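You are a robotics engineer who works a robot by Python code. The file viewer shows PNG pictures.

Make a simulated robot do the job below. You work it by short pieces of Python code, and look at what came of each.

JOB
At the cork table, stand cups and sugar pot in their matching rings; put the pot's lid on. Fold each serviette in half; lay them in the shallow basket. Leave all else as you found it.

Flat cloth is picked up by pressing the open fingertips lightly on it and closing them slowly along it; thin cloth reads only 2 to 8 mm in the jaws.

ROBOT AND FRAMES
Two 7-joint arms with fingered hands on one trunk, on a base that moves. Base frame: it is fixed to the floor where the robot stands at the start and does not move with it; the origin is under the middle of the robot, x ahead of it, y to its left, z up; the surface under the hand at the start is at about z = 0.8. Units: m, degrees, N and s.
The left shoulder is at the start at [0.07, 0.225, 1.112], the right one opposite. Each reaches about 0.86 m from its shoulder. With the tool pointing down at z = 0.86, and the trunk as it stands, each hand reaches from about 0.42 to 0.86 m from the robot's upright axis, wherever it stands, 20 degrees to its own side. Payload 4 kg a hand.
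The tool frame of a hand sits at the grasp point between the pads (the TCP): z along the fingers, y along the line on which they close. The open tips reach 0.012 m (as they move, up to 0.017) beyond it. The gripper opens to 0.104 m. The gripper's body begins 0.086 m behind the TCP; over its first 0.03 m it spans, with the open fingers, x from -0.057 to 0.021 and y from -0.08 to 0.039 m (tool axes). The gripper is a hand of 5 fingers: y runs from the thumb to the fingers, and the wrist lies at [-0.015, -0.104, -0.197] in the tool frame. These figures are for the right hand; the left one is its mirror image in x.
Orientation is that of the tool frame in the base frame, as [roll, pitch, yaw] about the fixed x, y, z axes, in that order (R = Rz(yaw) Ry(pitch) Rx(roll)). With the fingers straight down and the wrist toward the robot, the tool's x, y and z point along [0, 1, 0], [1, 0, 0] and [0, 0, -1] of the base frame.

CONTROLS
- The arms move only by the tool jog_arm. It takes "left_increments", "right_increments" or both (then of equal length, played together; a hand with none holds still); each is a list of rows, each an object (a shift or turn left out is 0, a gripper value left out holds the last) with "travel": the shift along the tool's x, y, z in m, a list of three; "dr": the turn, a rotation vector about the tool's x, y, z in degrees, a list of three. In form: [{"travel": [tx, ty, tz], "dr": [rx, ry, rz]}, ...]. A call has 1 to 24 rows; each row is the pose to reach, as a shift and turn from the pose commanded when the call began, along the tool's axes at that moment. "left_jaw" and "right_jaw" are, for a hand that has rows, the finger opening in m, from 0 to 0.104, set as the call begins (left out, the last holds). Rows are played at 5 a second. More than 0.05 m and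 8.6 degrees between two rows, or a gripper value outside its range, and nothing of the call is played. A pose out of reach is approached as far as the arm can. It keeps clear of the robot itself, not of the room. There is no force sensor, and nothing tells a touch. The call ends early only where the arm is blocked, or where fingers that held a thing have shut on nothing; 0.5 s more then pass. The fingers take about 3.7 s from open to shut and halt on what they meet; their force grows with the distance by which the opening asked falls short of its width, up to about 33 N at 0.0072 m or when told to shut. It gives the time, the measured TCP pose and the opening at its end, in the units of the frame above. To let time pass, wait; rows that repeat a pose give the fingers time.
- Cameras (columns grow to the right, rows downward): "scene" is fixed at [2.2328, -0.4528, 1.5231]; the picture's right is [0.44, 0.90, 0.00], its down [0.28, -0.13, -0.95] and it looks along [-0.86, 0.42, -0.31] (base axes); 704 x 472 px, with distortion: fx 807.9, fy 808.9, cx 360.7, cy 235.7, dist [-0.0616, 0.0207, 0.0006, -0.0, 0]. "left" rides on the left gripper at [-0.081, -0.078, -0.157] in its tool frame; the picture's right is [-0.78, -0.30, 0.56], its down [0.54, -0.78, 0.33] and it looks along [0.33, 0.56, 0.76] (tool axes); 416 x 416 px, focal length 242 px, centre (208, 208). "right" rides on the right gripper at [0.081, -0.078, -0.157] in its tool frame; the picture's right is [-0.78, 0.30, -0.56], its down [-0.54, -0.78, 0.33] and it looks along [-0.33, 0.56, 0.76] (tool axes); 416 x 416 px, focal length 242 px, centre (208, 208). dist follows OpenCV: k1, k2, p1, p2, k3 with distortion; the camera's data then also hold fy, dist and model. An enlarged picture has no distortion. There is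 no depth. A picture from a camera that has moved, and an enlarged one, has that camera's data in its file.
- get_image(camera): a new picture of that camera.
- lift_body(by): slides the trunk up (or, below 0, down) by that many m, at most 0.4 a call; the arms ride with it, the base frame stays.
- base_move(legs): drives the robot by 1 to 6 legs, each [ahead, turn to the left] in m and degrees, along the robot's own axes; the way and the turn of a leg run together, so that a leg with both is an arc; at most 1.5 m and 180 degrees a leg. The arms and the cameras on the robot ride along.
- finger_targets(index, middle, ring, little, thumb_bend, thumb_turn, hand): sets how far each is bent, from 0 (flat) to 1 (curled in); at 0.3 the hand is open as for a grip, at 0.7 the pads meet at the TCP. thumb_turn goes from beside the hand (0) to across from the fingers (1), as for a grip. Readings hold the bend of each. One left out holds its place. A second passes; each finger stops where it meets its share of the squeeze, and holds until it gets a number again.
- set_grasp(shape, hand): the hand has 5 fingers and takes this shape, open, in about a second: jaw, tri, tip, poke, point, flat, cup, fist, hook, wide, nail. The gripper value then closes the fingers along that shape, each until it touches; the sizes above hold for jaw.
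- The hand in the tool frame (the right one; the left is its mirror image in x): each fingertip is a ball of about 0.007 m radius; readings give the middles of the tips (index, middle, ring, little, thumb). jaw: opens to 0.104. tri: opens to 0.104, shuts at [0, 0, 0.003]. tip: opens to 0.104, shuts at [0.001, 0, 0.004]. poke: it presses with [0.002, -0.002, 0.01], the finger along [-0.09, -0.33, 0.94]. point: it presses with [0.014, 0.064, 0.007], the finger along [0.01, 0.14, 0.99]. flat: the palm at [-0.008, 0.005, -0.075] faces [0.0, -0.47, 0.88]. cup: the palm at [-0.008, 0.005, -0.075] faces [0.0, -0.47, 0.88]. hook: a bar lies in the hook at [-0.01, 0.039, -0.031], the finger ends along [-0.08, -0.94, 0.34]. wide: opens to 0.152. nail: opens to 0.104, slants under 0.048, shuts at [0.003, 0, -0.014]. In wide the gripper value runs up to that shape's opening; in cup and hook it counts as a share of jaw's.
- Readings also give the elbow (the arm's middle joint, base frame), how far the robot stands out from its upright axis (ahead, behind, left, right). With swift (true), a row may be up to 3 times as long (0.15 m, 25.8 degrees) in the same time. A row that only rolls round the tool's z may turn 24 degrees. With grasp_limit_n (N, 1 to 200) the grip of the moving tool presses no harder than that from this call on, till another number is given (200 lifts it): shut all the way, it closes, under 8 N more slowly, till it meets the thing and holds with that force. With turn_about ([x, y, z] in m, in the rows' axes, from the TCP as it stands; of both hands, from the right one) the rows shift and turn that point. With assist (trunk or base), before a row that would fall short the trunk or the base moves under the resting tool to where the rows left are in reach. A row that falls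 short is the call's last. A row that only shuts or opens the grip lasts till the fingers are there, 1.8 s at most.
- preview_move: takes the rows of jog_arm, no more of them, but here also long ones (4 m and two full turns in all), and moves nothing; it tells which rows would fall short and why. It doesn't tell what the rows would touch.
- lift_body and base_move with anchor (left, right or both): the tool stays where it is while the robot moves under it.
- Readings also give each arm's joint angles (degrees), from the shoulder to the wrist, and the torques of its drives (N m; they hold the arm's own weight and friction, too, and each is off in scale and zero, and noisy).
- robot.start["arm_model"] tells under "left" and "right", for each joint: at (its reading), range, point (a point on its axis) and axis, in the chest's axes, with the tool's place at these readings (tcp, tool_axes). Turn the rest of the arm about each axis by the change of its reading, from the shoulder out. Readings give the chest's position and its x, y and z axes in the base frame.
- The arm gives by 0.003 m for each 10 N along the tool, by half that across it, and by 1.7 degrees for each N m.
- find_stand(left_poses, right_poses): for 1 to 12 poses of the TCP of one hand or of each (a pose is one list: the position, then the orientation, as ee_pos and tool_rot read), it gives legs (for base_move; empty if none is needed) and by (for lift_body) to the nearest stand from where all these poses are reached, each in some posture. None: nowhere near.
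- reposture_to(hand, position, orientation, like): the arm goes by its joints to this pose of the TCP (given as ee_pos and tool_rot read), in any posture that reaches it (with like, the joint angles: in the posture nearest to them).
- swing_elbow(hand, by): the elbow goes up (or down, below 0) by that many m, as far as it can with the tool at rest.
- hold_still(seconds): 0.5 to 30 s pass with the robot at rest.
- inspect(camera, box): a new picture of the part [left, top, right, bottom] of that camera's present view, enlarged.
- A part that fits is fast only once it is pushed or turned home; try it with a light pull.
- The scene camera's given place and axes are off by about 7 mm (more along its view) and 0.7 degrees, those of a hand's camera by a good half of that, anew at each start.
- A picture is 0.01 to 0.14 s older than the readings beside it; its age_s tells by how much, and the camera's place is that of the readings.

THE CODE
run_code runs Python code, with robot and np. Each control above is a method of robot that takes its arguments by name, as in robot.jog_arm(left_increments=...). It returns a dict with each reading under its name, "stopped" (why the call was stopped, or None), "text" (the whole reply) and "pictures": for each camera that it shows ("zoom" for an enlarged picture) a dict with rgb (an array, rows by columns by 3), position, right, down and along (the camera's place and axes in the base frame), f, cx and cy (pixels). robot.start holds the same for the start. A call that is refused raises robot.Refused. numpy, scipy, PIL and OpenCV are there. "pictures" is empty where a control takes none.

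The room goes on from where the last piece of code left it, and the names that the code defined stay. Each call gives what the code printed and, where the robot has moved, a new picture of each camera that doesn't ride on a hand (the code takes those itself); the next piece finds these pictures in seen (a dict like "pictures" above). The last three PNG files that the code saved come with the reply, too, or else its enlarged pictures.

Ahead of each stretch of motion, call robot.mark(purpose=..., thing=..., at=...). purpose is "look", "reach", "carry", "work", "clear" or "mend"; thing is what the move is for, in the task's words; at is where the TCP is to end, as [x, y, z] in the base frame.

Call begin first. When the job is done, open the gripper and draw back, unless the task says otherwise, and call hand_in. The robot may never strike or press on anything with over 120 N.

Request:
begin()

```text
The code runs in /workdir/runs/start0.
time: 0.0
left_ee_pos: [0.3232, 0.4278, 0.977]
left_tool_rot: [180.0, -0.1, 89.8]
left_finger_gap: 0.1037
left_shape: jaw
left_bend: [0.3, 0.3, 0.3, 0.3, 0.3, 0.97]
left_fingertips: [[-0.0053, 0.0576, 0.0031], [0.0109, 0.0591, 0.0048], [0.0278, 0.0591, 0.0], [0.0431, 0.0567, -0.0187], [-0.0005, -0.0592, 0.0018]]
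left_joint angles: [-20.0, 55.2, 61.1, 137.3, 76.9, -102.7, 15.5]
left_joint torques: [2.02, 11.62, 4.2, 0.04, -0.23, 0.72, 0.03]
left_elbow: [0.02, 0.506, 0.945]
right_ee_pos: [0.5008, 0.0914, 1.0308]
right_tool_rot: [-179.9, 0.0, 89.9]
right_finger_gap: 0.1037
right_shape: jaw
right_bend: [0.3, 0.3, 0.3, 0.3, 0.3, 0.97]
right_fingertips: [[0.0058, 0.0576, 0.0034], [-0.0115, 0.0589, 0.0033], [-0.0282, 0.0588, 0.0002], [-0.0429, 0.0572, -0.0188], [0.0005, -0.0592, 0.0016]]
right_joint angles: [105.6, 4.8, -85.7, 95.7, -111.0, 94.3, -90.7]
right_joint torques: [14.5, 2.16, 6.77, -1.99, -0.97, -0.04, 0.05]
right_elbow: [0.388, -0.233, 1.202]
trunk travel left (down, up): [-0.607, 0.333]
robot x, y, heading: [0.0013, -0.0007, 0.1]
stands out: [0.58, 0.27, 0.58, 0.31]
chest position: [0.0002, 0.0003, 1.1115]
chest axes: [[1.0, 0.0, -0.0001], [0.0, 1.0, -0.0002], [0.0001, 0.0002, 1.0]]
at 0 s; pictures: scene
```

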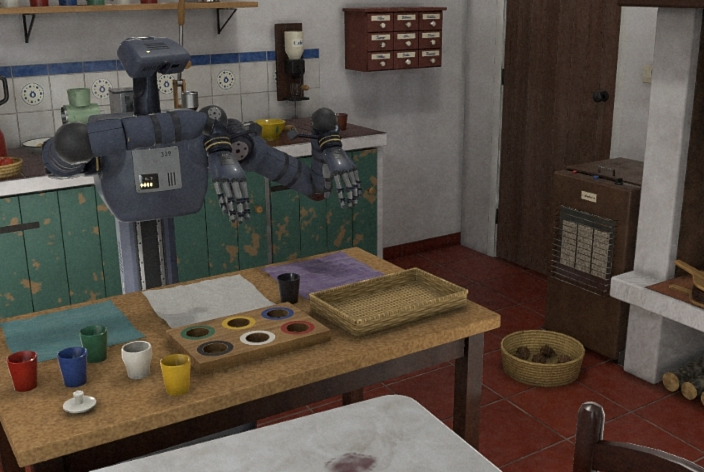

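```python
import cv2, os
from PIL import Image
print(robot.start.keys())
def save(p,name,scale=1):
    im=Image.fromarray(np.asarray(p['rgb']).astype(np.uint8))
    if scale!=1: im=im.resize((int(im.width*scale),int(im.height*scale)),Image.LANCZOS)
    im.save(name)
sc=robot.get_image(camera='scene')['pictures']['scene']
print({k:v for k,v in sc.items() if k!='rgb'})
z=robot.inspect(camera='scene',box=[0,290,240,450])['pictures']['zoom']
print({k:v for k,v in z.items() if k!='rgb'}, z['rgb'].shape)
save(z,'z1.png')
z2=robot.inspect(camera='scene',box=[130,240,370,400])['pictures']['zoom'];save(z2,'z2.png')
z3=robot.inspect(camera='scene',box=[260,220,510,380])['pictures']['zoom'];save(z3,'z3.png')
print(robot.start['arm_model'])
```

```text
dict_keys(['stopped', 'text', 'time', 'left_ee_pos', 'left_tool_rot', 'left_finger_gap', 'left_shape', 'left_bend', 'left_fingertips', 'left_joint angles', 'left_joint torques', 'left_elbow', 'right_ee_pos', 'right_tool_rot', 'right_finger_gap', 'right_shape', 'right_bend', 'right_fingertips', 'right_joint angles', 'right_joint torques', 'right_elbow', 'trunk travel left (down, up)', 'robot x, y, heading', 'stands out', 'chest position', 'chest axes', 'pictures', 'arm_model'])
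{'position': array([ 2.2328, -0.4528,  1.5231]), 'right': array([0.4385, 0.8987, 0.    ]), 'down': array([ 0.2764, -0.1348, -0.9515]), 'along': array([-0.8552,  0.4173, -0.3075]), 'f': 807.9, 'cx': 360.7, 'cy': 235.7, 'fy': 808.9, 'dist': array([-0.0616,  0.0207,  0.0006, -0.    ,  0.    ]), 'model': 'radial', 'age_s': 0.091}
{'position': array([ 2.2328, -0.4528,  1.5231]), 'right': array([0.4385, 0.8987, 0.    ]), 'down': array([ 0.2764, -0.1348, -0.9515]), 'along': array([-0.8552,  0.4173, -0.3075]), 'f': 2318.0, 'cx': 1050.8, 'cy': -152.7, 'age_s': 0.091} (474, 704, 3)
{'left': {'at': [-19.96, 55.2, 61.09, 137.31, 76.92, -102.72, 15.49], 'range': [[-66.0, 170.0], [-23.0, 147.0], [-147.0, 147.0], [2.0, 144.0], [-164.0, 164.0], [-115.0, 115.0], [-172.0, 172.0]], 'point': [[0.0699, 0.1548, 0.0001], [0.0699, 0.2248, 0.0001], [0.0506, 0.3061, -0.053], [0.0196, 0.5058, -0.1666], [0.0885, 0.498, -0.0929], [0.2187, 0.4421, 0.0632], [0.2517, 0.4421, 0.0192]], 'axis': [[0.0, -1.0, -0.0002], [0.94, 0.0001, -0.3413], [0.1948, -0.8212, 0.5363], [0.6874, -0.2758, -0.6719], [-0.6176, 0.265, -0.7405], [-0.2168, -0.9624, -0.1636], [-0.6015, -0.0003, 0.7988]], 'slides': [False, False, False, False, False, False, False], 'tcp': [0.323, 0.4273, -0.1342], 'tool_axes': [[0.0035, 1.0, 0.003], [1.0, -0.0035, -0.0003], [-0.0003, 0.003, -1.0]]}, 'right': {'at': [105.61, 4.85, -85.74, 95.72, -110.97, 94.34, -90.67], 'range': [[-66.0, 170.0], [-23.0, 147.0], [-147.0, 147.0], [2.0, 144.0], [-164.0, 164.0], [-115.0, 115.0], [-172.0, 172.0]], 'point': [[0.0699, -0.1552, 0.0], [0.0699, -0.2252, 0.0], [0.1649, -0.2336, 0.0266], [0.3877, -0.2333, 0.0904], [0.4035, -0.1341, 0.1026], [0.3962, 0.0761, 0.1168], [0.4293, 0.0761, 0.0729]], 'axis': [[0.0, -1.0, -0.0002], [0.2692, 0.0002, -0.9631], [0.9596, -0.0846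, 0.2683], [-0.2746, -0.0742, 0.9587], [-0.0348, 0.9971, 0.0672], [-0.799, 0.0127, -0.6012], [0.6012, -0.0011, -0.7991]], 'slides': [False, False, False, False, False, False, False], 'tcp': [0.5005, 0.0909, -0.0805], 'tool_axes': [[0.0014, 1.0, -0.0003], [1.0, -0.0014, -0.0008], [-0.0008, -0.0003, -1.0]]}}
at 0 s; pictures: z1.png, z2.png, z3.png
```

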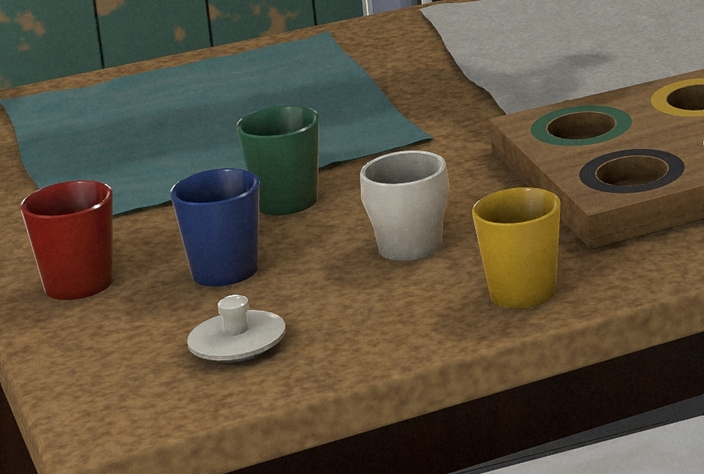

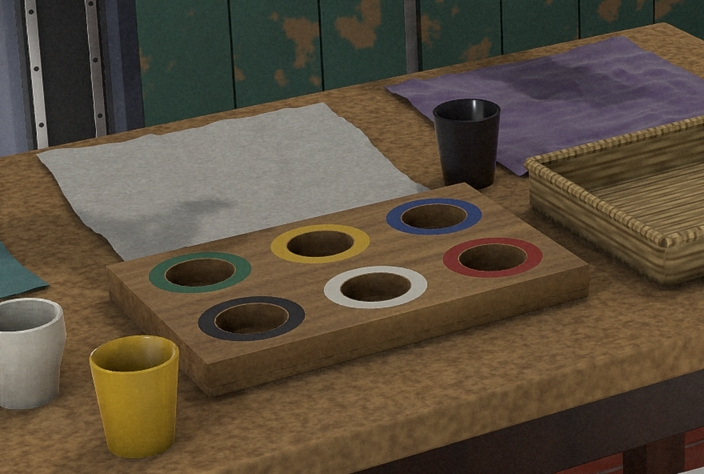

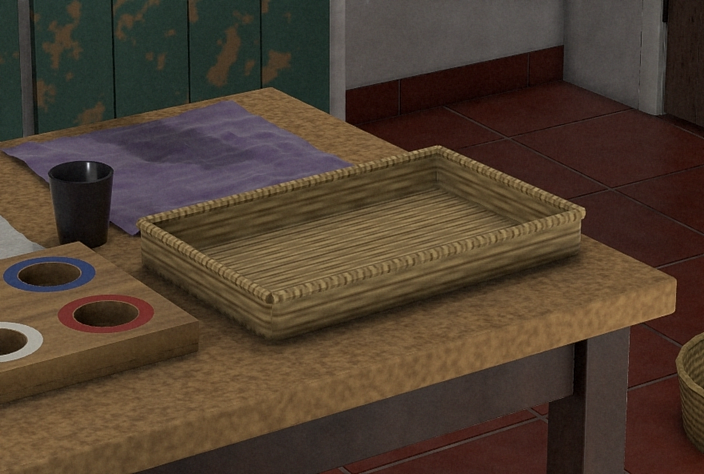

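```python
L0=robot.get_image(camera='left')['pictures']['left']
R0=robot.get_image(camera='right')['pictures']['right']
save(L0,'l.png',2);save(R0,'r.png',2);save(sc,'s.png',2)
for p in (L0,R0): print({k:v for k,v in p.items() if k!='rgb'})
```

```text
{'position': array([0.2458, 0.3464, 1.1341]), 'right': array([-0.3   , -0.7729, -0.5591]), 'down': array([-0.7743,  0.5396, -0.3305]), 'along': array([ 0.5571,  0.3338, -0.7604]), 'f': 241.6, 'cx': 208.0, 'cy': 208.0, 'age_s': 0.033}
{'position': array([0.4234, 0.1732, 1.1866]), 'right': array([ 0.2944, -0.7768,  0.5566]), 'down': array([-0.7787, -0.5326, -0.3315]), 'along': array([ 0.554 , -0.3358, -0.7618]), 'f': 241.6, 'cx': 208.0, 'cy': 208.0, 'age_s': 0.025}
at 0 s; pictures: l.png, r.png, s.png
```

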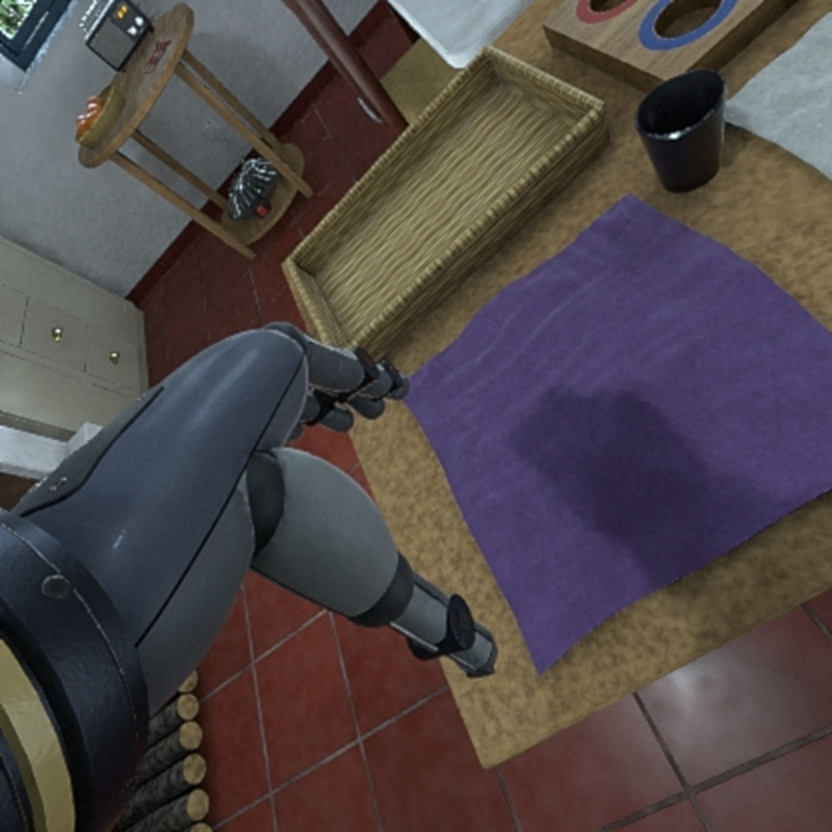

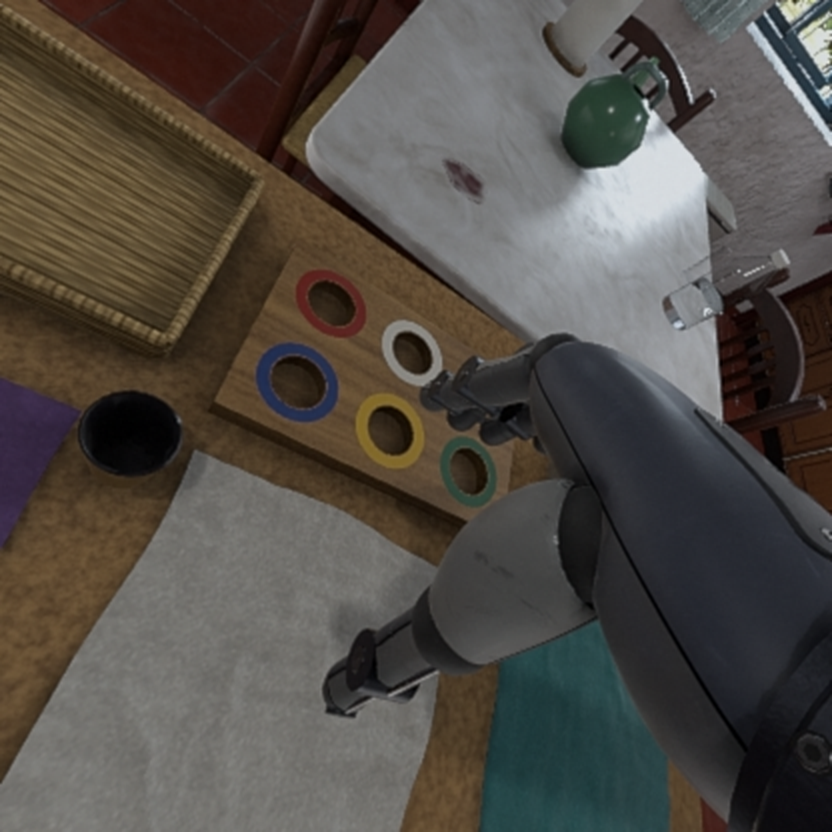

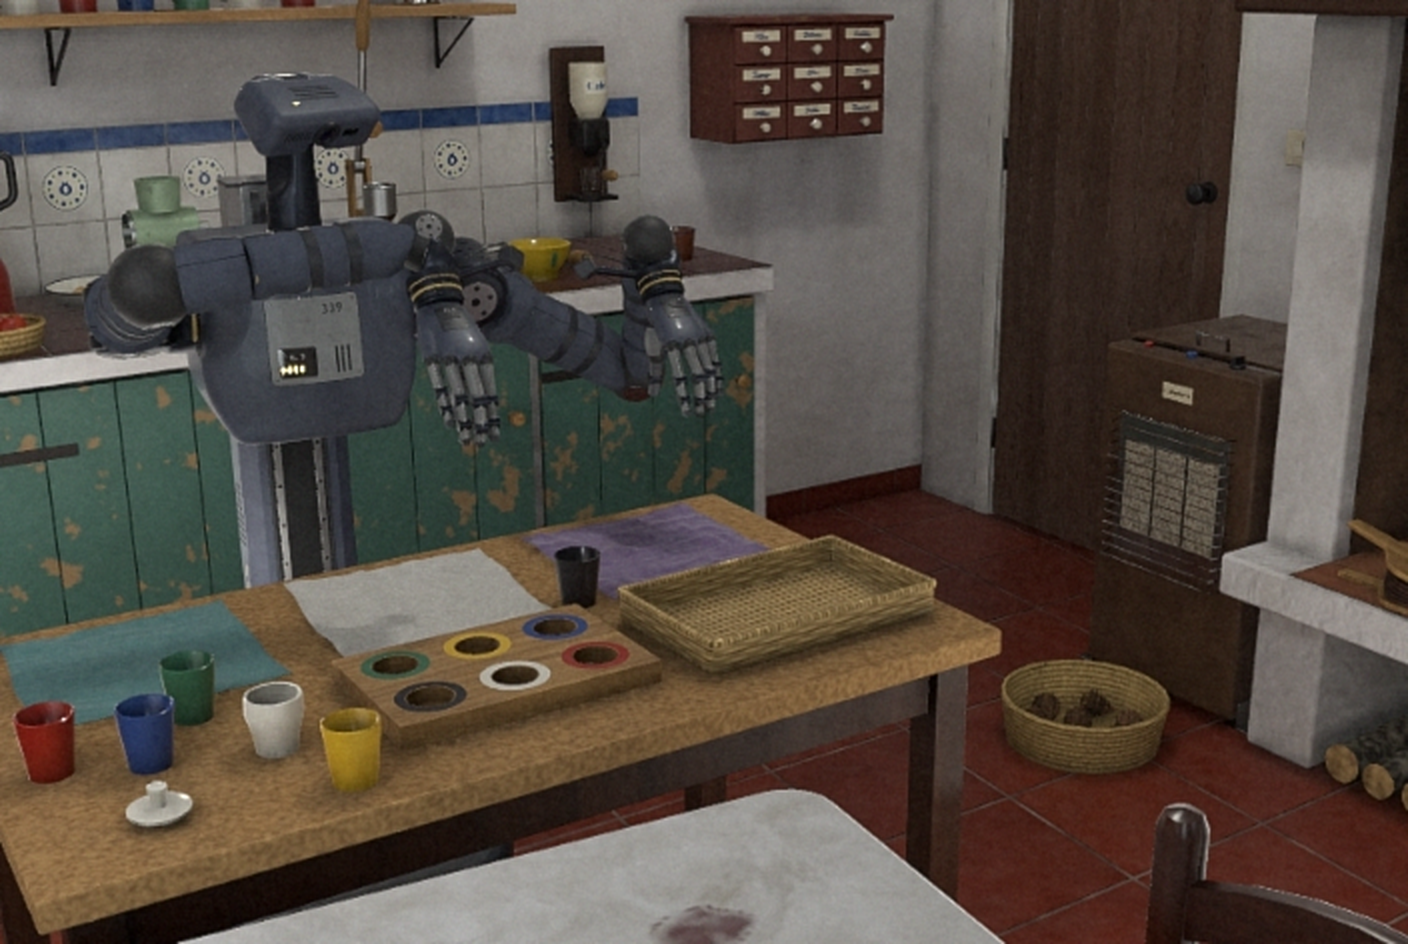

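```python
from scipy.spatial.transform import Rotation as Rot
from scipy.optimize import least_squares
np.set_printoptions(precision=4,suppress=True,linewidth=150)
def camR(p):
    M=np.array([p['right'],p['down'],p['along']],float)
    u,s,vt=np.linalg.svd(M); return u@vt
def Kd(p):
    K=np.array([[p['f'],0,p['cx']],[0,p.get('fy',p['f']),p['cy']],[0,0,1.]])
    d=np.array(p['dist'],float) if 'dist' in p else np.zeros(5)
    return K,d
def proj(p,X):
    X=np.atleast_2d(np.array(X,float)); c=(X-np.array(p['position']))@camR(p).T
    K,d=Kd(p)
    uv,_=cv2.projectPoints(c.reshape(-1,1,3),np.zeros(3),np.zeros(3),K,d)
    return uv.reshape(-1,2)
def ray(p,uv):
    uv=np.atleast_2d(np.array(uv,float)); K,d=Kd(p)
    n=cv2.undistortPoints(uv.reshape(-1,1,2),K,d).reshape(-1,2)
    v=np.c_[n,np.ones(len(n))]@camR(p)
    return v/np.linalg.norm(v,axis=1)[:,None]
def onz(p,uv,z):
    v=ray(p,uv); o=np.array(p['position'])
    t=(z-o[2])/v[:,2]; return o+v*t[:,None]
def tri(obs):
    A=np.zeros((3,3));b=np.zeros(3)
    for p,uv in obs:
        v=ray(p,uv)[0];M=np.eye(3)-np.outer(v,v);A+=M;b+=M@np.array(p['position'])
    X=np.linalg.solve(A,b)
    res=[np.linalg.norm(np.cross(X-np.array(p['position']),ray(p,uv)[0])) for p,uv in obs]
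    return X,np.array(res)
def zoom(cam,box,name=None):
    p=robot.inspect(camera=cam,box=[int(b) for b in box])['pictures']['zoom']
    if name: save(p,name)
    return p
# rough triangulation
h=lambda u,v:(u/2,v/2)
pts={'red':[(sc,h(595,655)),(R0,h(331,303))],
'blue':[(sc,h(555,627)),(R0,h(297,382)),(L0,h(686,15))],
'white':[(sc,h(515,675)),(R0,h(412,353))],
'yellow':[(sc,h(477,645)),(R0,h(390,431))],
'green':[(sc,h(395,665)),(R0,h(468,471))],
'blackrim':[(sc,h(577,552)),(R0,h(130,433)),(L0,h(681,102))],
'purple_fr':[(R0,h(80,411)),(L0,h(632,194))],
'purple_nl':[(sc,h(682,503)),(L0,h(540,675))],
'table_nl':[(sc,h(714,493)),(L0,h(484,768))],
'basket_fr':[(sc,h(715,645)),(R0,h(262,180)),(L0,h(490,47))],
'basket_nr':[(sc,h(621,591)),(R0,h(165,342)),(L0,h(603,104))],
'basket_fl':[(sc,h(935,580)),(L0,h(286,263))],
'white_fl':[(R0,h(194,450)),(L0,h(725,103))],
}
for k,o in pts.items(): print(k,*tri(o))
za=zoom('scene',[160,290,340,380],'z1.png')
zb=zoom('right',[90,100,270,280],'z2.png')
print(zb['rgb'].shape,za['rgb'].shape)
```

```text
red [0.7523 0.1287 0.8063] [0.0089 0.0089]
blue [0.6605 0.1199 0.8052] [0.0114 0.0072 0.0079]
white [0.7653 0.0309 0.8062] [0.0058 0.0058]
yellow [0.6682 0.0198 0.8028] [0.0048 0.0048]
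green [ 0.6806 -0.0777  0.8034] [0.002 0.002]
blackrim [0.5375 0.1964 0.8441] [0.0139 0.0106 0.0096]
purple_fr [0.5444 0.245  0.803 ] [0.0019 0.0019]
purple_nl [0.2616 0.4658 0.781 ] [0.0187 0.0187]
table_nl [0.2259 0.5313 0.7769] [0.0175 0.0175]
basket_fr [0.8127 0.2438 0.8243] [0.0118 0.0093 0.0041]
basket_nr [0.6182 0.2182 0.8204] [0.0135 0.0106 0.0093]
basket_fl [0.7604 0.5542 0.8293] [0.0131 0.0131]
white_fl [0.5528 0.1667 0.8148] [0.0009 0.0009]
(416, 416, 3) (474, 704, 3)
at 0 s; pictures: z1.png, z2.png
```

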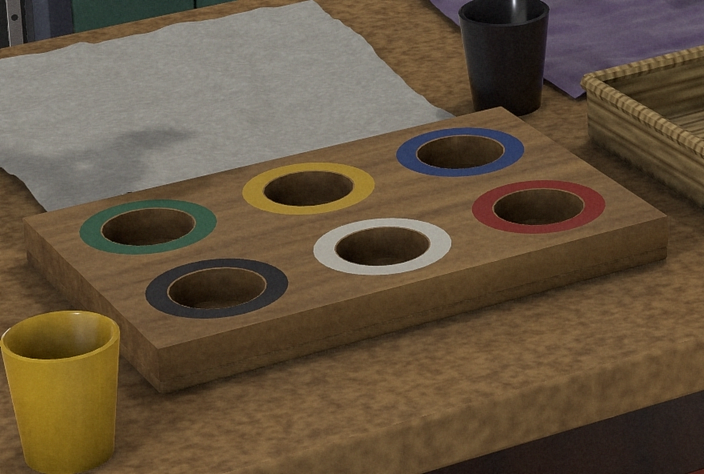

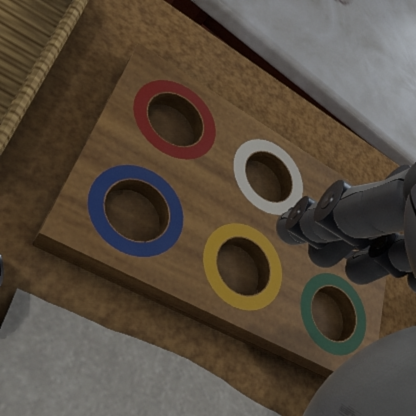

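```python
from PIL import ImageDraw
S=robot.start
def pose(r,hand):
    return np.array(r[hand+'_ee_pos'],float), Rot.from_euler('xyz',r[hand+'_tool_rot'],degrees=True).as_matrix()
def tips(r,hand):
    t,R=pose(r,hand); return t+np.array(r[hand+'_fingertips'])@R.T
def overlay(p,X,name,scale=2,rad=3,labels=None,grid=False,col=(255,0,0)):
    im=Image.fromarray(np.asarray(p['rgb']).astype(np.uint8))
    im=im.resize((int(im.width*scale),int(im.height*scale)),Image.BICUBIC)
    d=ImageDraw.Draw(im)
    if X is not None and len(X):
        uv=(proj(p,X)+0.0)*scale
        for i,(u,v) in enumerate(uv):
            d.ellipse([u-rad,v-rad,u+rad,v+rad],outline=col)
            if labels: d.text((u+5,v),str(labels[i]),fill=(255,255,0))
    im.save(name); return im
zr=zoom('scene',[200,170,290,230]); overlay(zr,tips(S,'right'),'z1.png',1.5,labels='imrlt')
zl=zoom('scene',[300,155,390,215]); overlay(zl,tips(S,'left'),'z2.png',1.5,labels='imrlt')
a=overlay(R0,tips(S,'right'),'t.png',2,labels='imrlt');b=overlay(L0,tips(S,'left'),'t.png',2,labels='imrlt')
im=Image.new('RGB',(1664,832));im.paste(b,(0,0));im.paste(a,(832,0));im.save('z3.png')
print(proj(zr,tips(S,'right'))*1.5,proj(zl,tips(S,'left'))*1.5)
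```

```text
[[632.9549 433.8354]
 [548.8733 445.8049]
 [464.0562 440.5407]
 [382.2469 351.2753]
 [421.0124 285.706 ]] [[597.2901 469.5395]
 [665.537  470.1546]
 [733.2612 440.9126]
 [789.6255 350.3929]
 [404.0849 345.53  ]]
at 0 s; pictures: z2.png, t.png, z3.png
```

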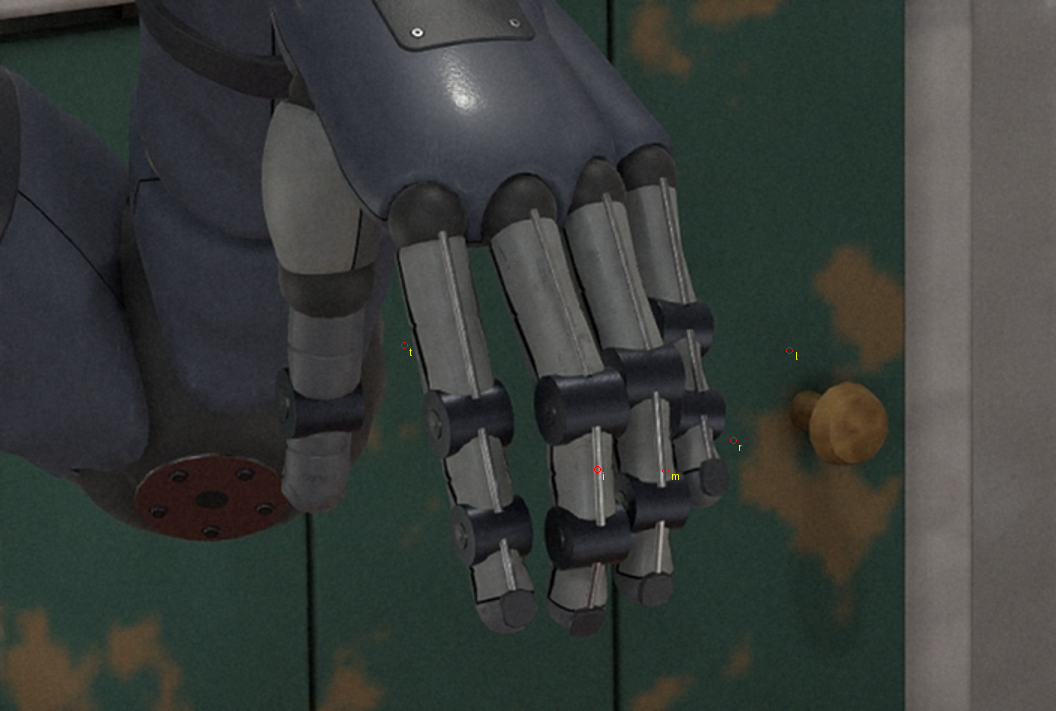

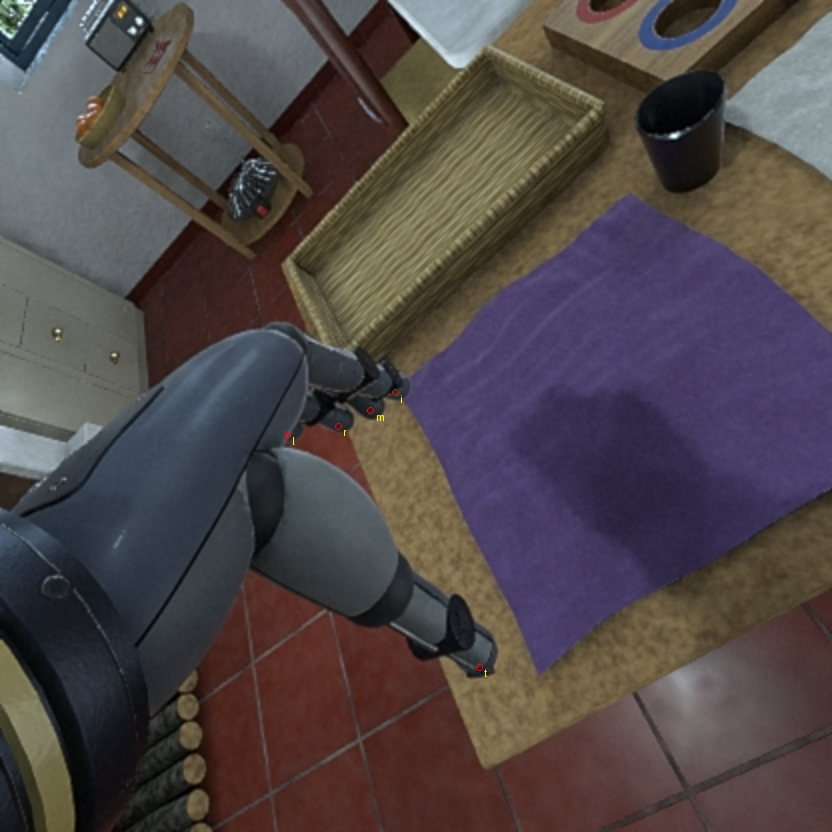

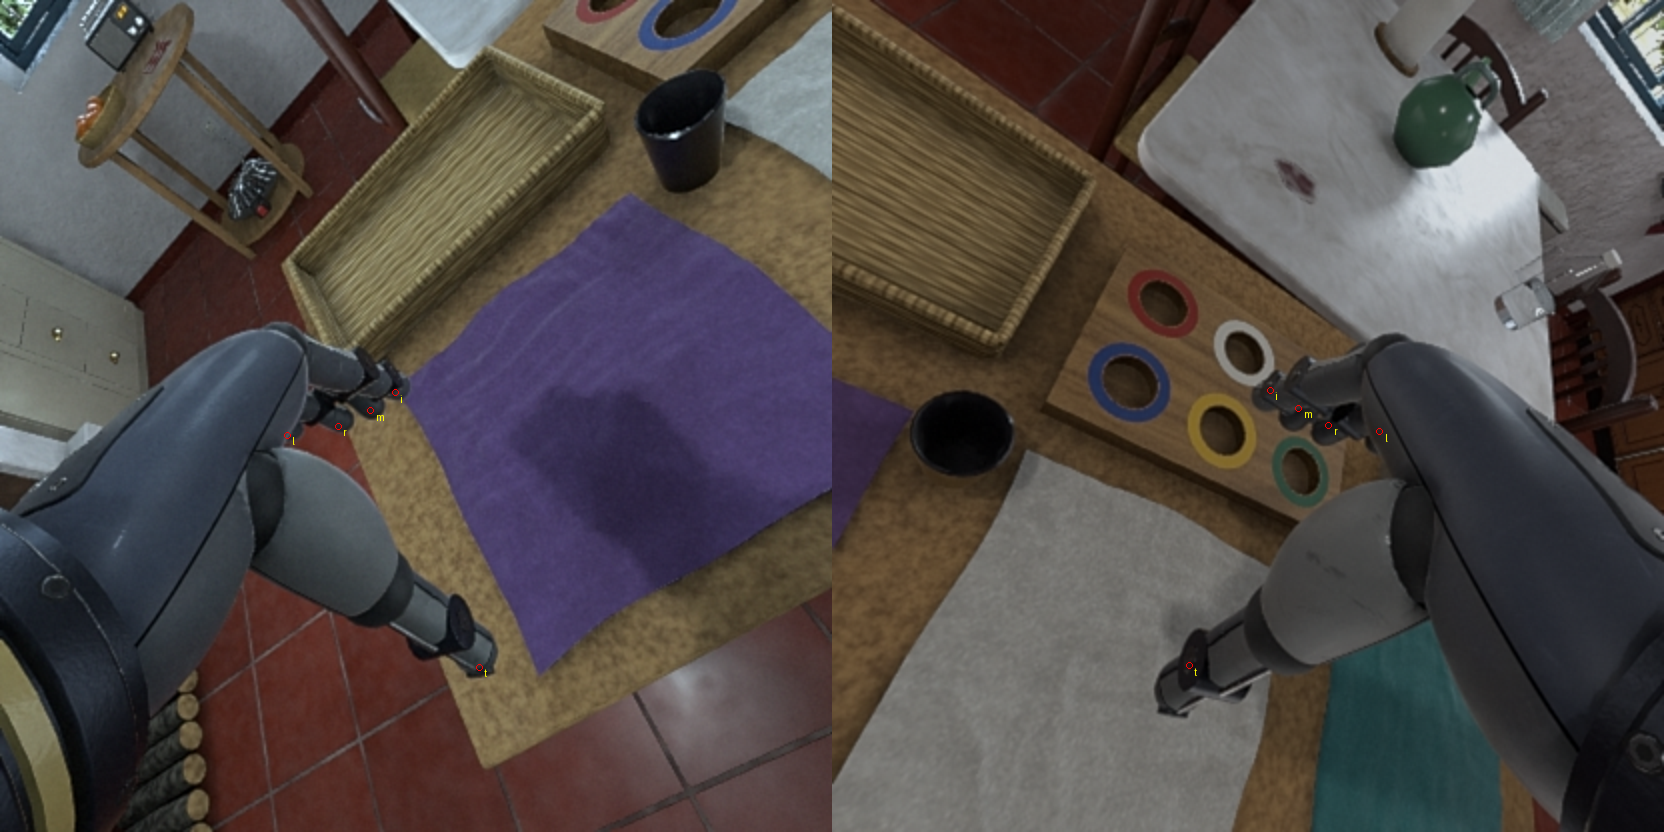

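```python
def mosaic(ims,name,cols=2):
    w=max(i.width for i in ims);hh=max(i.height for i in ims)
    rows=(len(ims)+cols-1)//cols
    im=Image.new('RGB',(w*cols,hh*rows))
    for k,i in enumerate(ims): im.paste(i,((k%cols)*w,(k//cols)*hh))
    im.save(name)
def ov(p,X=None,scale=2,rad=3,labels=None,col=(255,0,0),ticks=50):
    im=Image.fromarray(np.asarray(p['rgb']).astype(np.uint8))
    im=im.resize((int(im.width*scale),int(im.height*scale)),Image.BICUBIC)
    d=ImageDraw.Draw(im)
    if X is not None and len(X):
        uv=proj(p,X)*scale
        for i,(u,v) in enumerate(uv):
            r=rad[i] if np.ndim(rad) else rad
            d.ellipse([u-r,v-r,u+r,v+r],outline=col)
            if labels: d.text((u+5,v),str(labels[i]),fill=(255,255,0))
    return im
def ballrad(p,X,r,scale): 
    X=np.atleast_2d(X); return r*p['f']*scale/((X-p['position'])@camR(p)[2])
ov(zr,tips(S,'right'),1.5,ballrad(zr,tips(S,'right'),.007,1.5),labels='imrlt').save('z1.png')
rf=zoom('right',[200,165,280,245]);rt=zoom('right',[145,295,225,375])
lf=zoom('left',[135,160,215,240]);lt=zoom('left',[190,280,270,360])
mosaic([ov(p,tips(S,'right'),2,ballrad(p,tips(S,'right'),.007,2)) for p in (rf,rt)],'z2.png')
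mosaic([ov(p,tips(S,'left'),2,ballrad(p,tips(S,'left'),.007,2)) for p in (lf,lt)],'z3.png')
for p,hd in ((rf,'right'),(rt,'right'),(lf,'left'),(lt,'left')): print(proj(p,tips(S,hd))*2)
```

```text
[[ 198.8268  313.6057]
 [ 348.3289  407.6328]
 [ 503.9654  494.6843]
 [ 768.6843  528.4216]
 [-222.3821 1745.719 ]]
[[  770.8268 -1038.3943]
 [  920.3289  -944.3672]
 [ 1075.9654  -857.3157]
 [ 1340.6843  -823.5784]
 [  349.6179   393.719 ]]
[[ 650.8307  379.226 ]
 [ 522.6643  471.5587]
 [ 353.787   552.7725]
 [  89.877   599.2262]
 [1088.178  1806.0012]]
[[  78.8307 -868.774 ]
 [ -49.3357 -776.4413]
 [-218.213  -695.2275]
 [-482.123  -648.7738]
 [ 516.178   558.0012]]
at 0 s; pictures: z1.png, z2.png, z3.png
```

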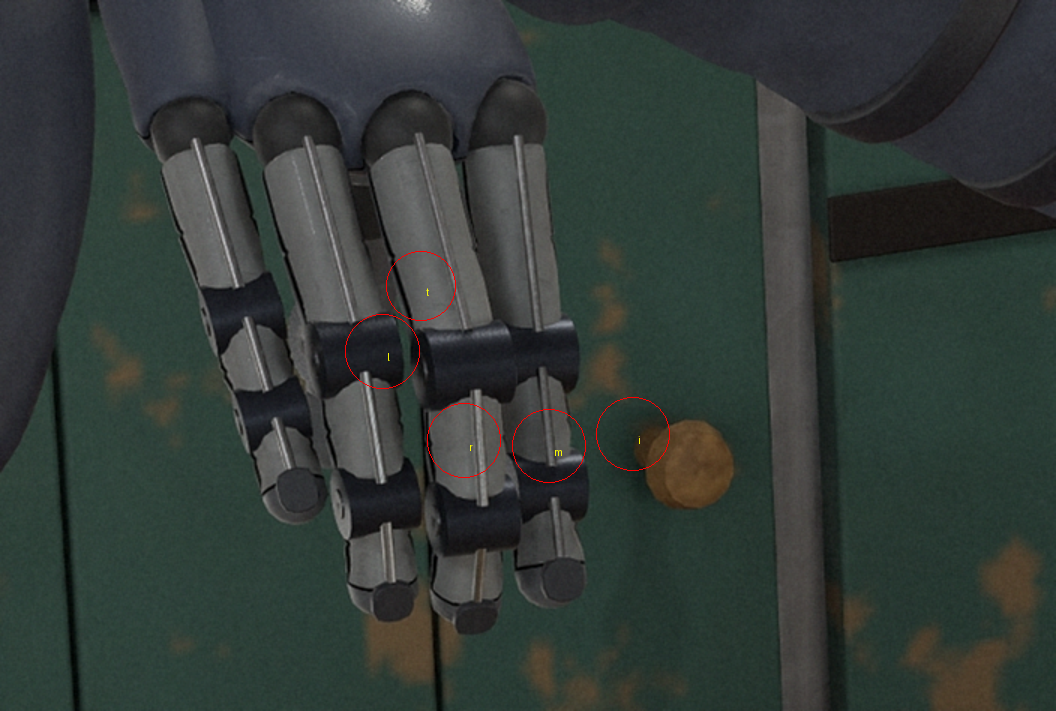

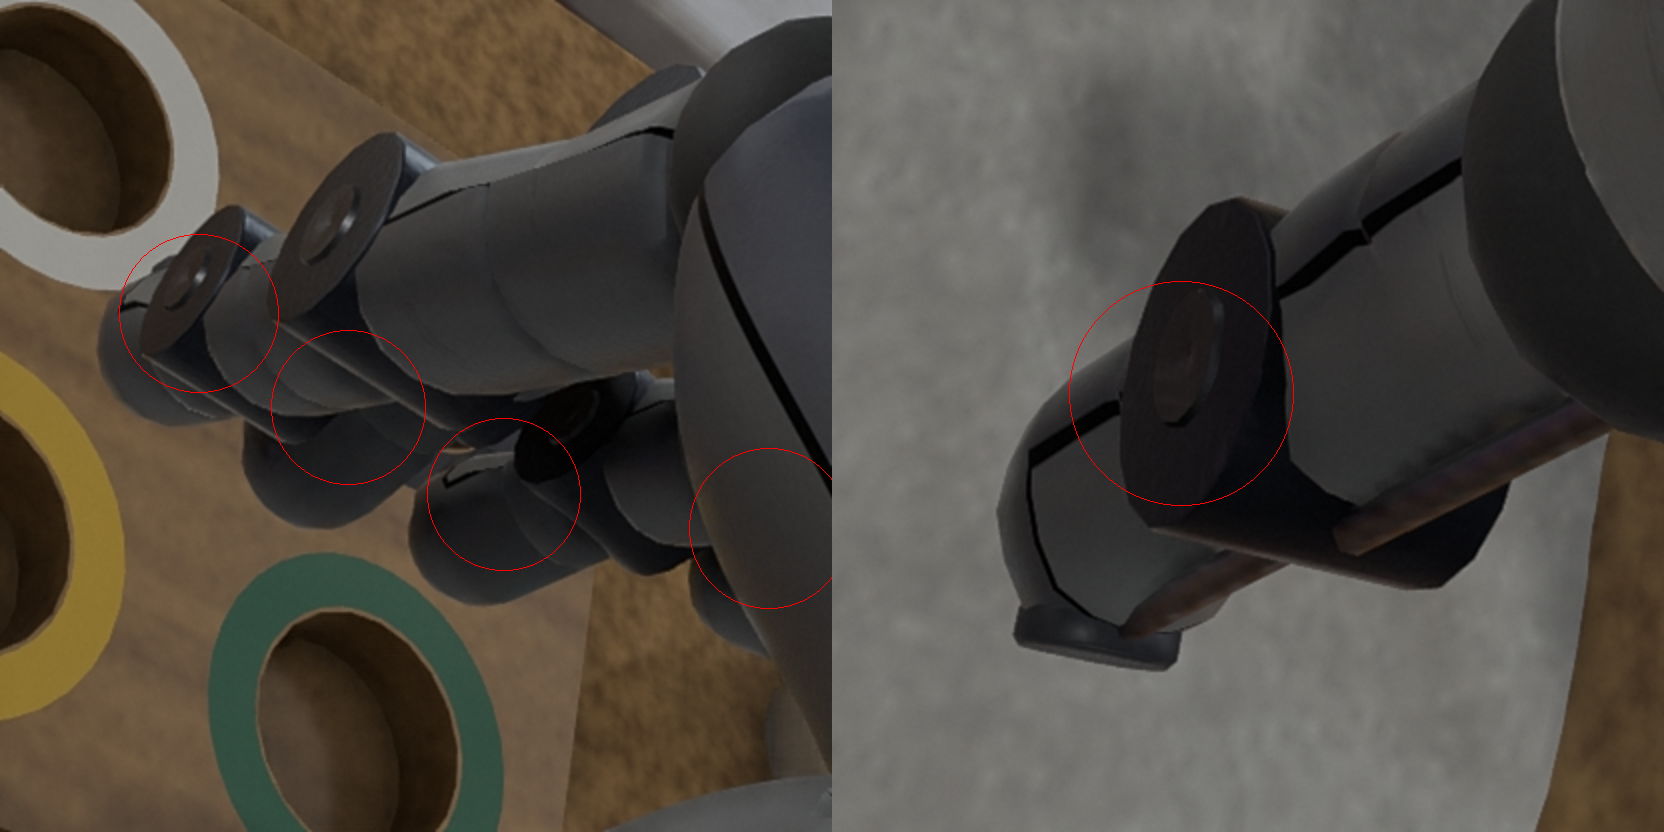

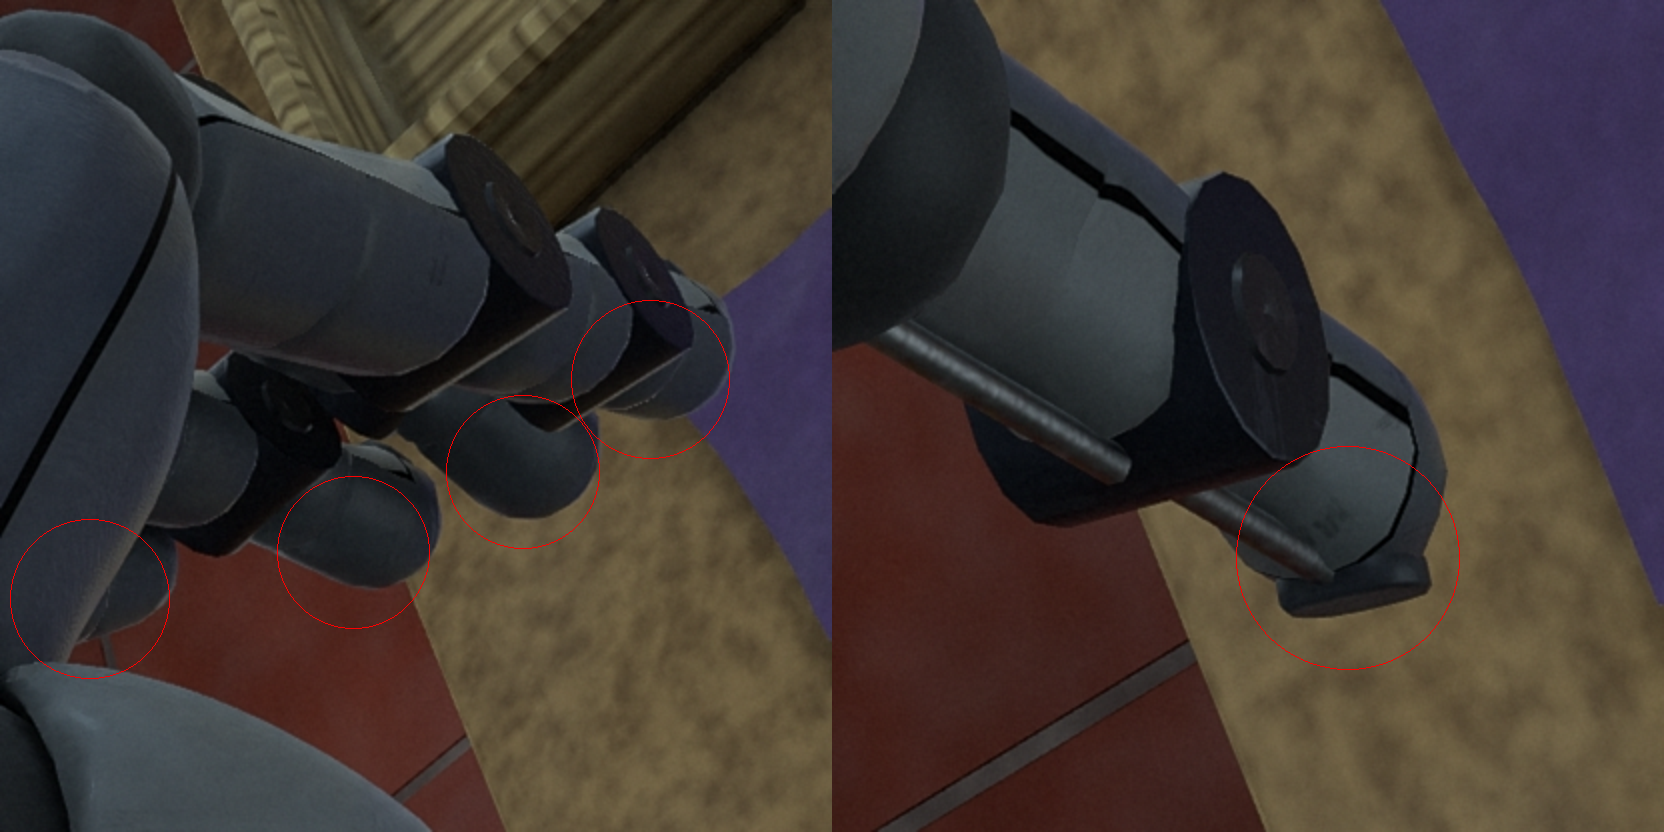

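```python
def zaround(cam,uv,w,hh=None):
    W,H=(704,472) if cam=='scene' else (416,416)
    if hh is None: hh=w*H/W
    l=int(np.clip(uv[0]-w/2,0,W-w));t=int(np.clip(uv[1]-hh/2,0,H-hh))
    p=zoom(cam,[l,t,l+w,t+int(hh)]);p['cam']=cam;return p
for p,c in ((sc,'scene'),(zr,'scene'),(zl,'scene'),(R0,'right'),(rf,'right'),(rt,'right'),(L0,'left'),(lf,'left'),(lt,'left')): p['cam']=c
ringsc={'red':h(595,655),'blue':h(555,627),'white':h(515,675),'yellow':h(477,645),'green':h(395,665),'black':h(430,696)}
ringR={'red':h(331,303),'blue':h(297,382),'white':h(412,353),'yellow':h(390,431),'green':h(468,471)}
ZS={k:zaround('scene',v,60) for k,v in ringsc.items()}
ZR={k:zaround('right',v,64) for k,v in ringR.items()}
mosaic([ov(p,scale=.7) for p in ZS.values()],'z1.png',3)
mosaic([ov(p,scale=1) for p in ZR.values()],'z2.png',3)
```

```text
at 0 s; pictures: z1.png, z2.png
```

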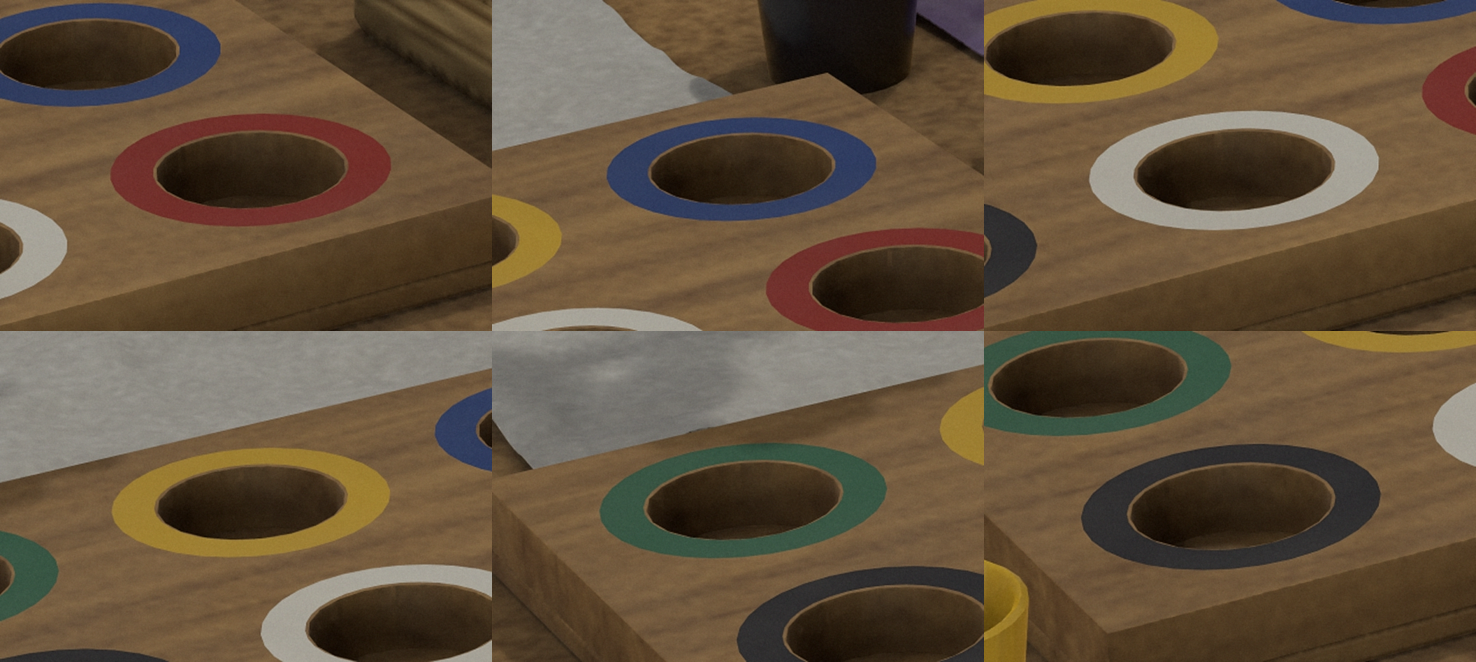

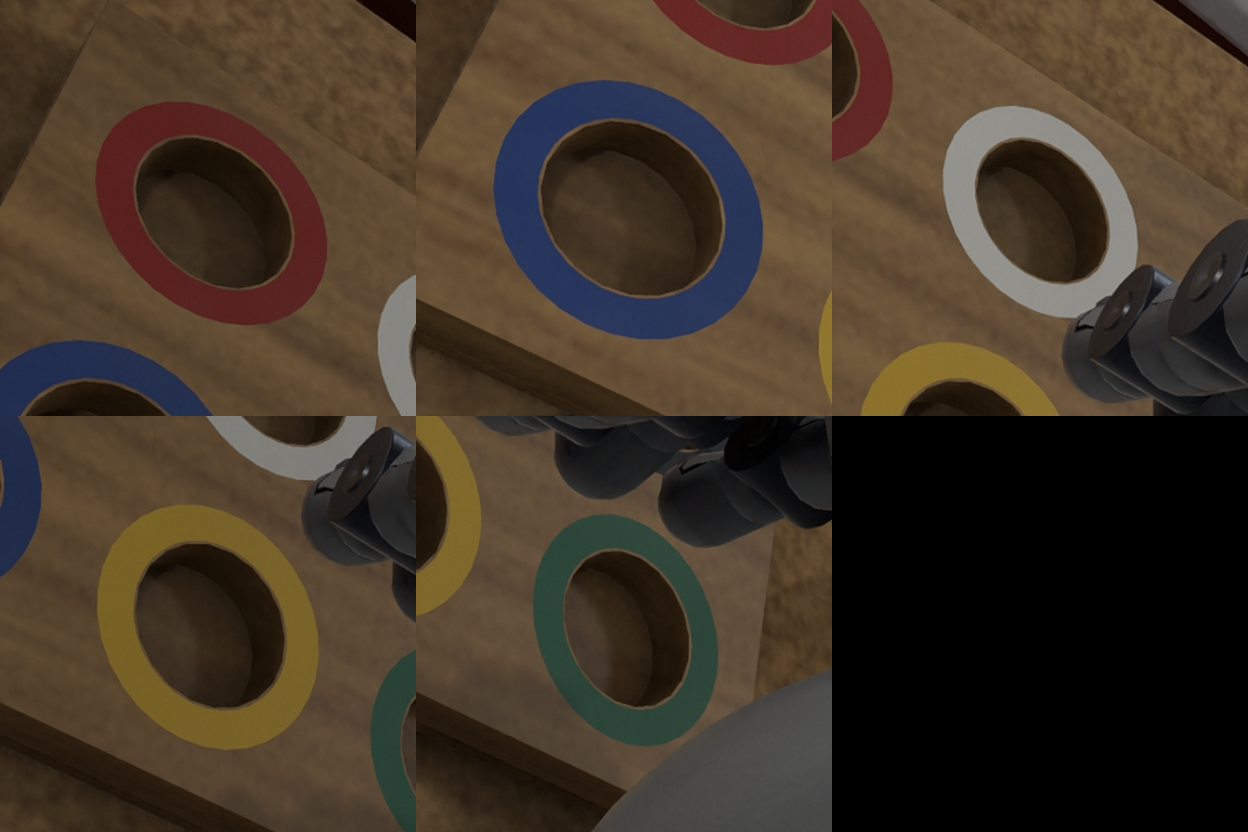

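```python
from scipy import ndimage as ndi
def ring_edges(p,c0,n=48,dbg=None):
    # c0: centre px; seed colour found by walking outward to the right/up
    img=cv2.GaussianBlur(np.asarray(p['rgb']).astype(np.float32),(0,0),1.0)
    return img
def seg(p,seed,thr=None):
    img=cv2.GaussianBlur(np.asarray(p['rgb']).astype(np.uint8),(0,0),1.0)
    lab=cv2.cvtColor(img,cv2.COLOR_RGB2LAB).astype(float)
    u,v=map(int,seed); c=np.median(lab[v-3:v+4,u-3:u+4].reshape(-1,3),0)
    wood=np.median(lab.reshape(-1,3),0)
    w=np.array([.3,1,1])
    d1=np.linalg.norm((lab-c)*w,axis=2);d0=np.linalg.norm((wood-c)*w)
    m=d1<(thr or d0*.5)
    lb,_=ndi.label(m); m=lb==lb[v,u]
    return m
def outer(m,step=8):
    cs,_=cv2.findContours(m.astype(np.uint8),cv2.RETR_CCOMP,cv2.CHAIN_APPROX_NONE)
    cs=sorted(cs,key=cv2.contourArea,reverse=True)
    return [c[::step,0,:].astype(float)+0.5 for c in cs[:2]]
seedS={'red':(132/.7,170/.7),'blue':((628-492)/.7,172/.7),'white':((1112-984)/.7,176/.7),'yellow':(134/.7,(508-331)/.7),'green':((622-492)/.7,(510-331)/.7),'black':((1104-984)/.7,(514-331)/.7)}
seedR={'red':(115,180),'blue':(515-416,190),'white':(960-832,180),'yellow':(115,610-416),'green':(548-416,610-416)}
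circ_obs=[];ims=[]
for Z,sd in ((ZS,seedS),(ZR,seedR)):
    for k,p in Z.items():
        o,i=outer(seg(p,sd[k]))
        circ_obs+= [(p,o,k,'o'),(p,i,k,'i')]
        im=ov(p,scale=1);d=ImageDraw.Draw(im)
        for u,v in np.r_[o,i]: d.point((u,v),fill=(0,255,255))
        ims.append(im)
mosaic([i.resize((i.width*2//3,i.height*2//3)) for i in ims],'z3.png',4)
cS={'tray_nl':h(577,603),'tray_fl':h(661,659),'tray_fr':h(397,729),'tray_nr':h(331,659),'table_nl':h(714,493),'table_fl':h(1000,630),'table_fr':h(40,910),'purple_nl':h(682,503),'purple_nr':h(527,540),'purple_fr':h(618,595),'white_nl':h(478,549),'white_nr':h(287,583)}
CS={k:zaround('scene',v,60) for k,v in cS.items()}
def grid(im,step=50):
    d=ImageDraw.Draw(im)
    for x in range(0,im.width,step):
        for y in range(0,im.height,step):
            d.line([x-2,y,x+2,y],fill=(0,255,255));d.line([x,y-2,x,y+2],fill=(0,255,255))
    return im
def lab(im,t):
    ImageDraw.Draw(im).text((4,4),t,fill=(255,255,0));return im
ks=list(CS)
mosaic([lab(ov(CS[k],scale=1),k) for k in ks[:6]],'z1.png',2)
mosaic([lab(ov(CS[k],scale=1),k) for k in ks[6:]],'z2.png',2)
```

```text
at 0 s; pictures: z3.png, z1.png, z2.png
```

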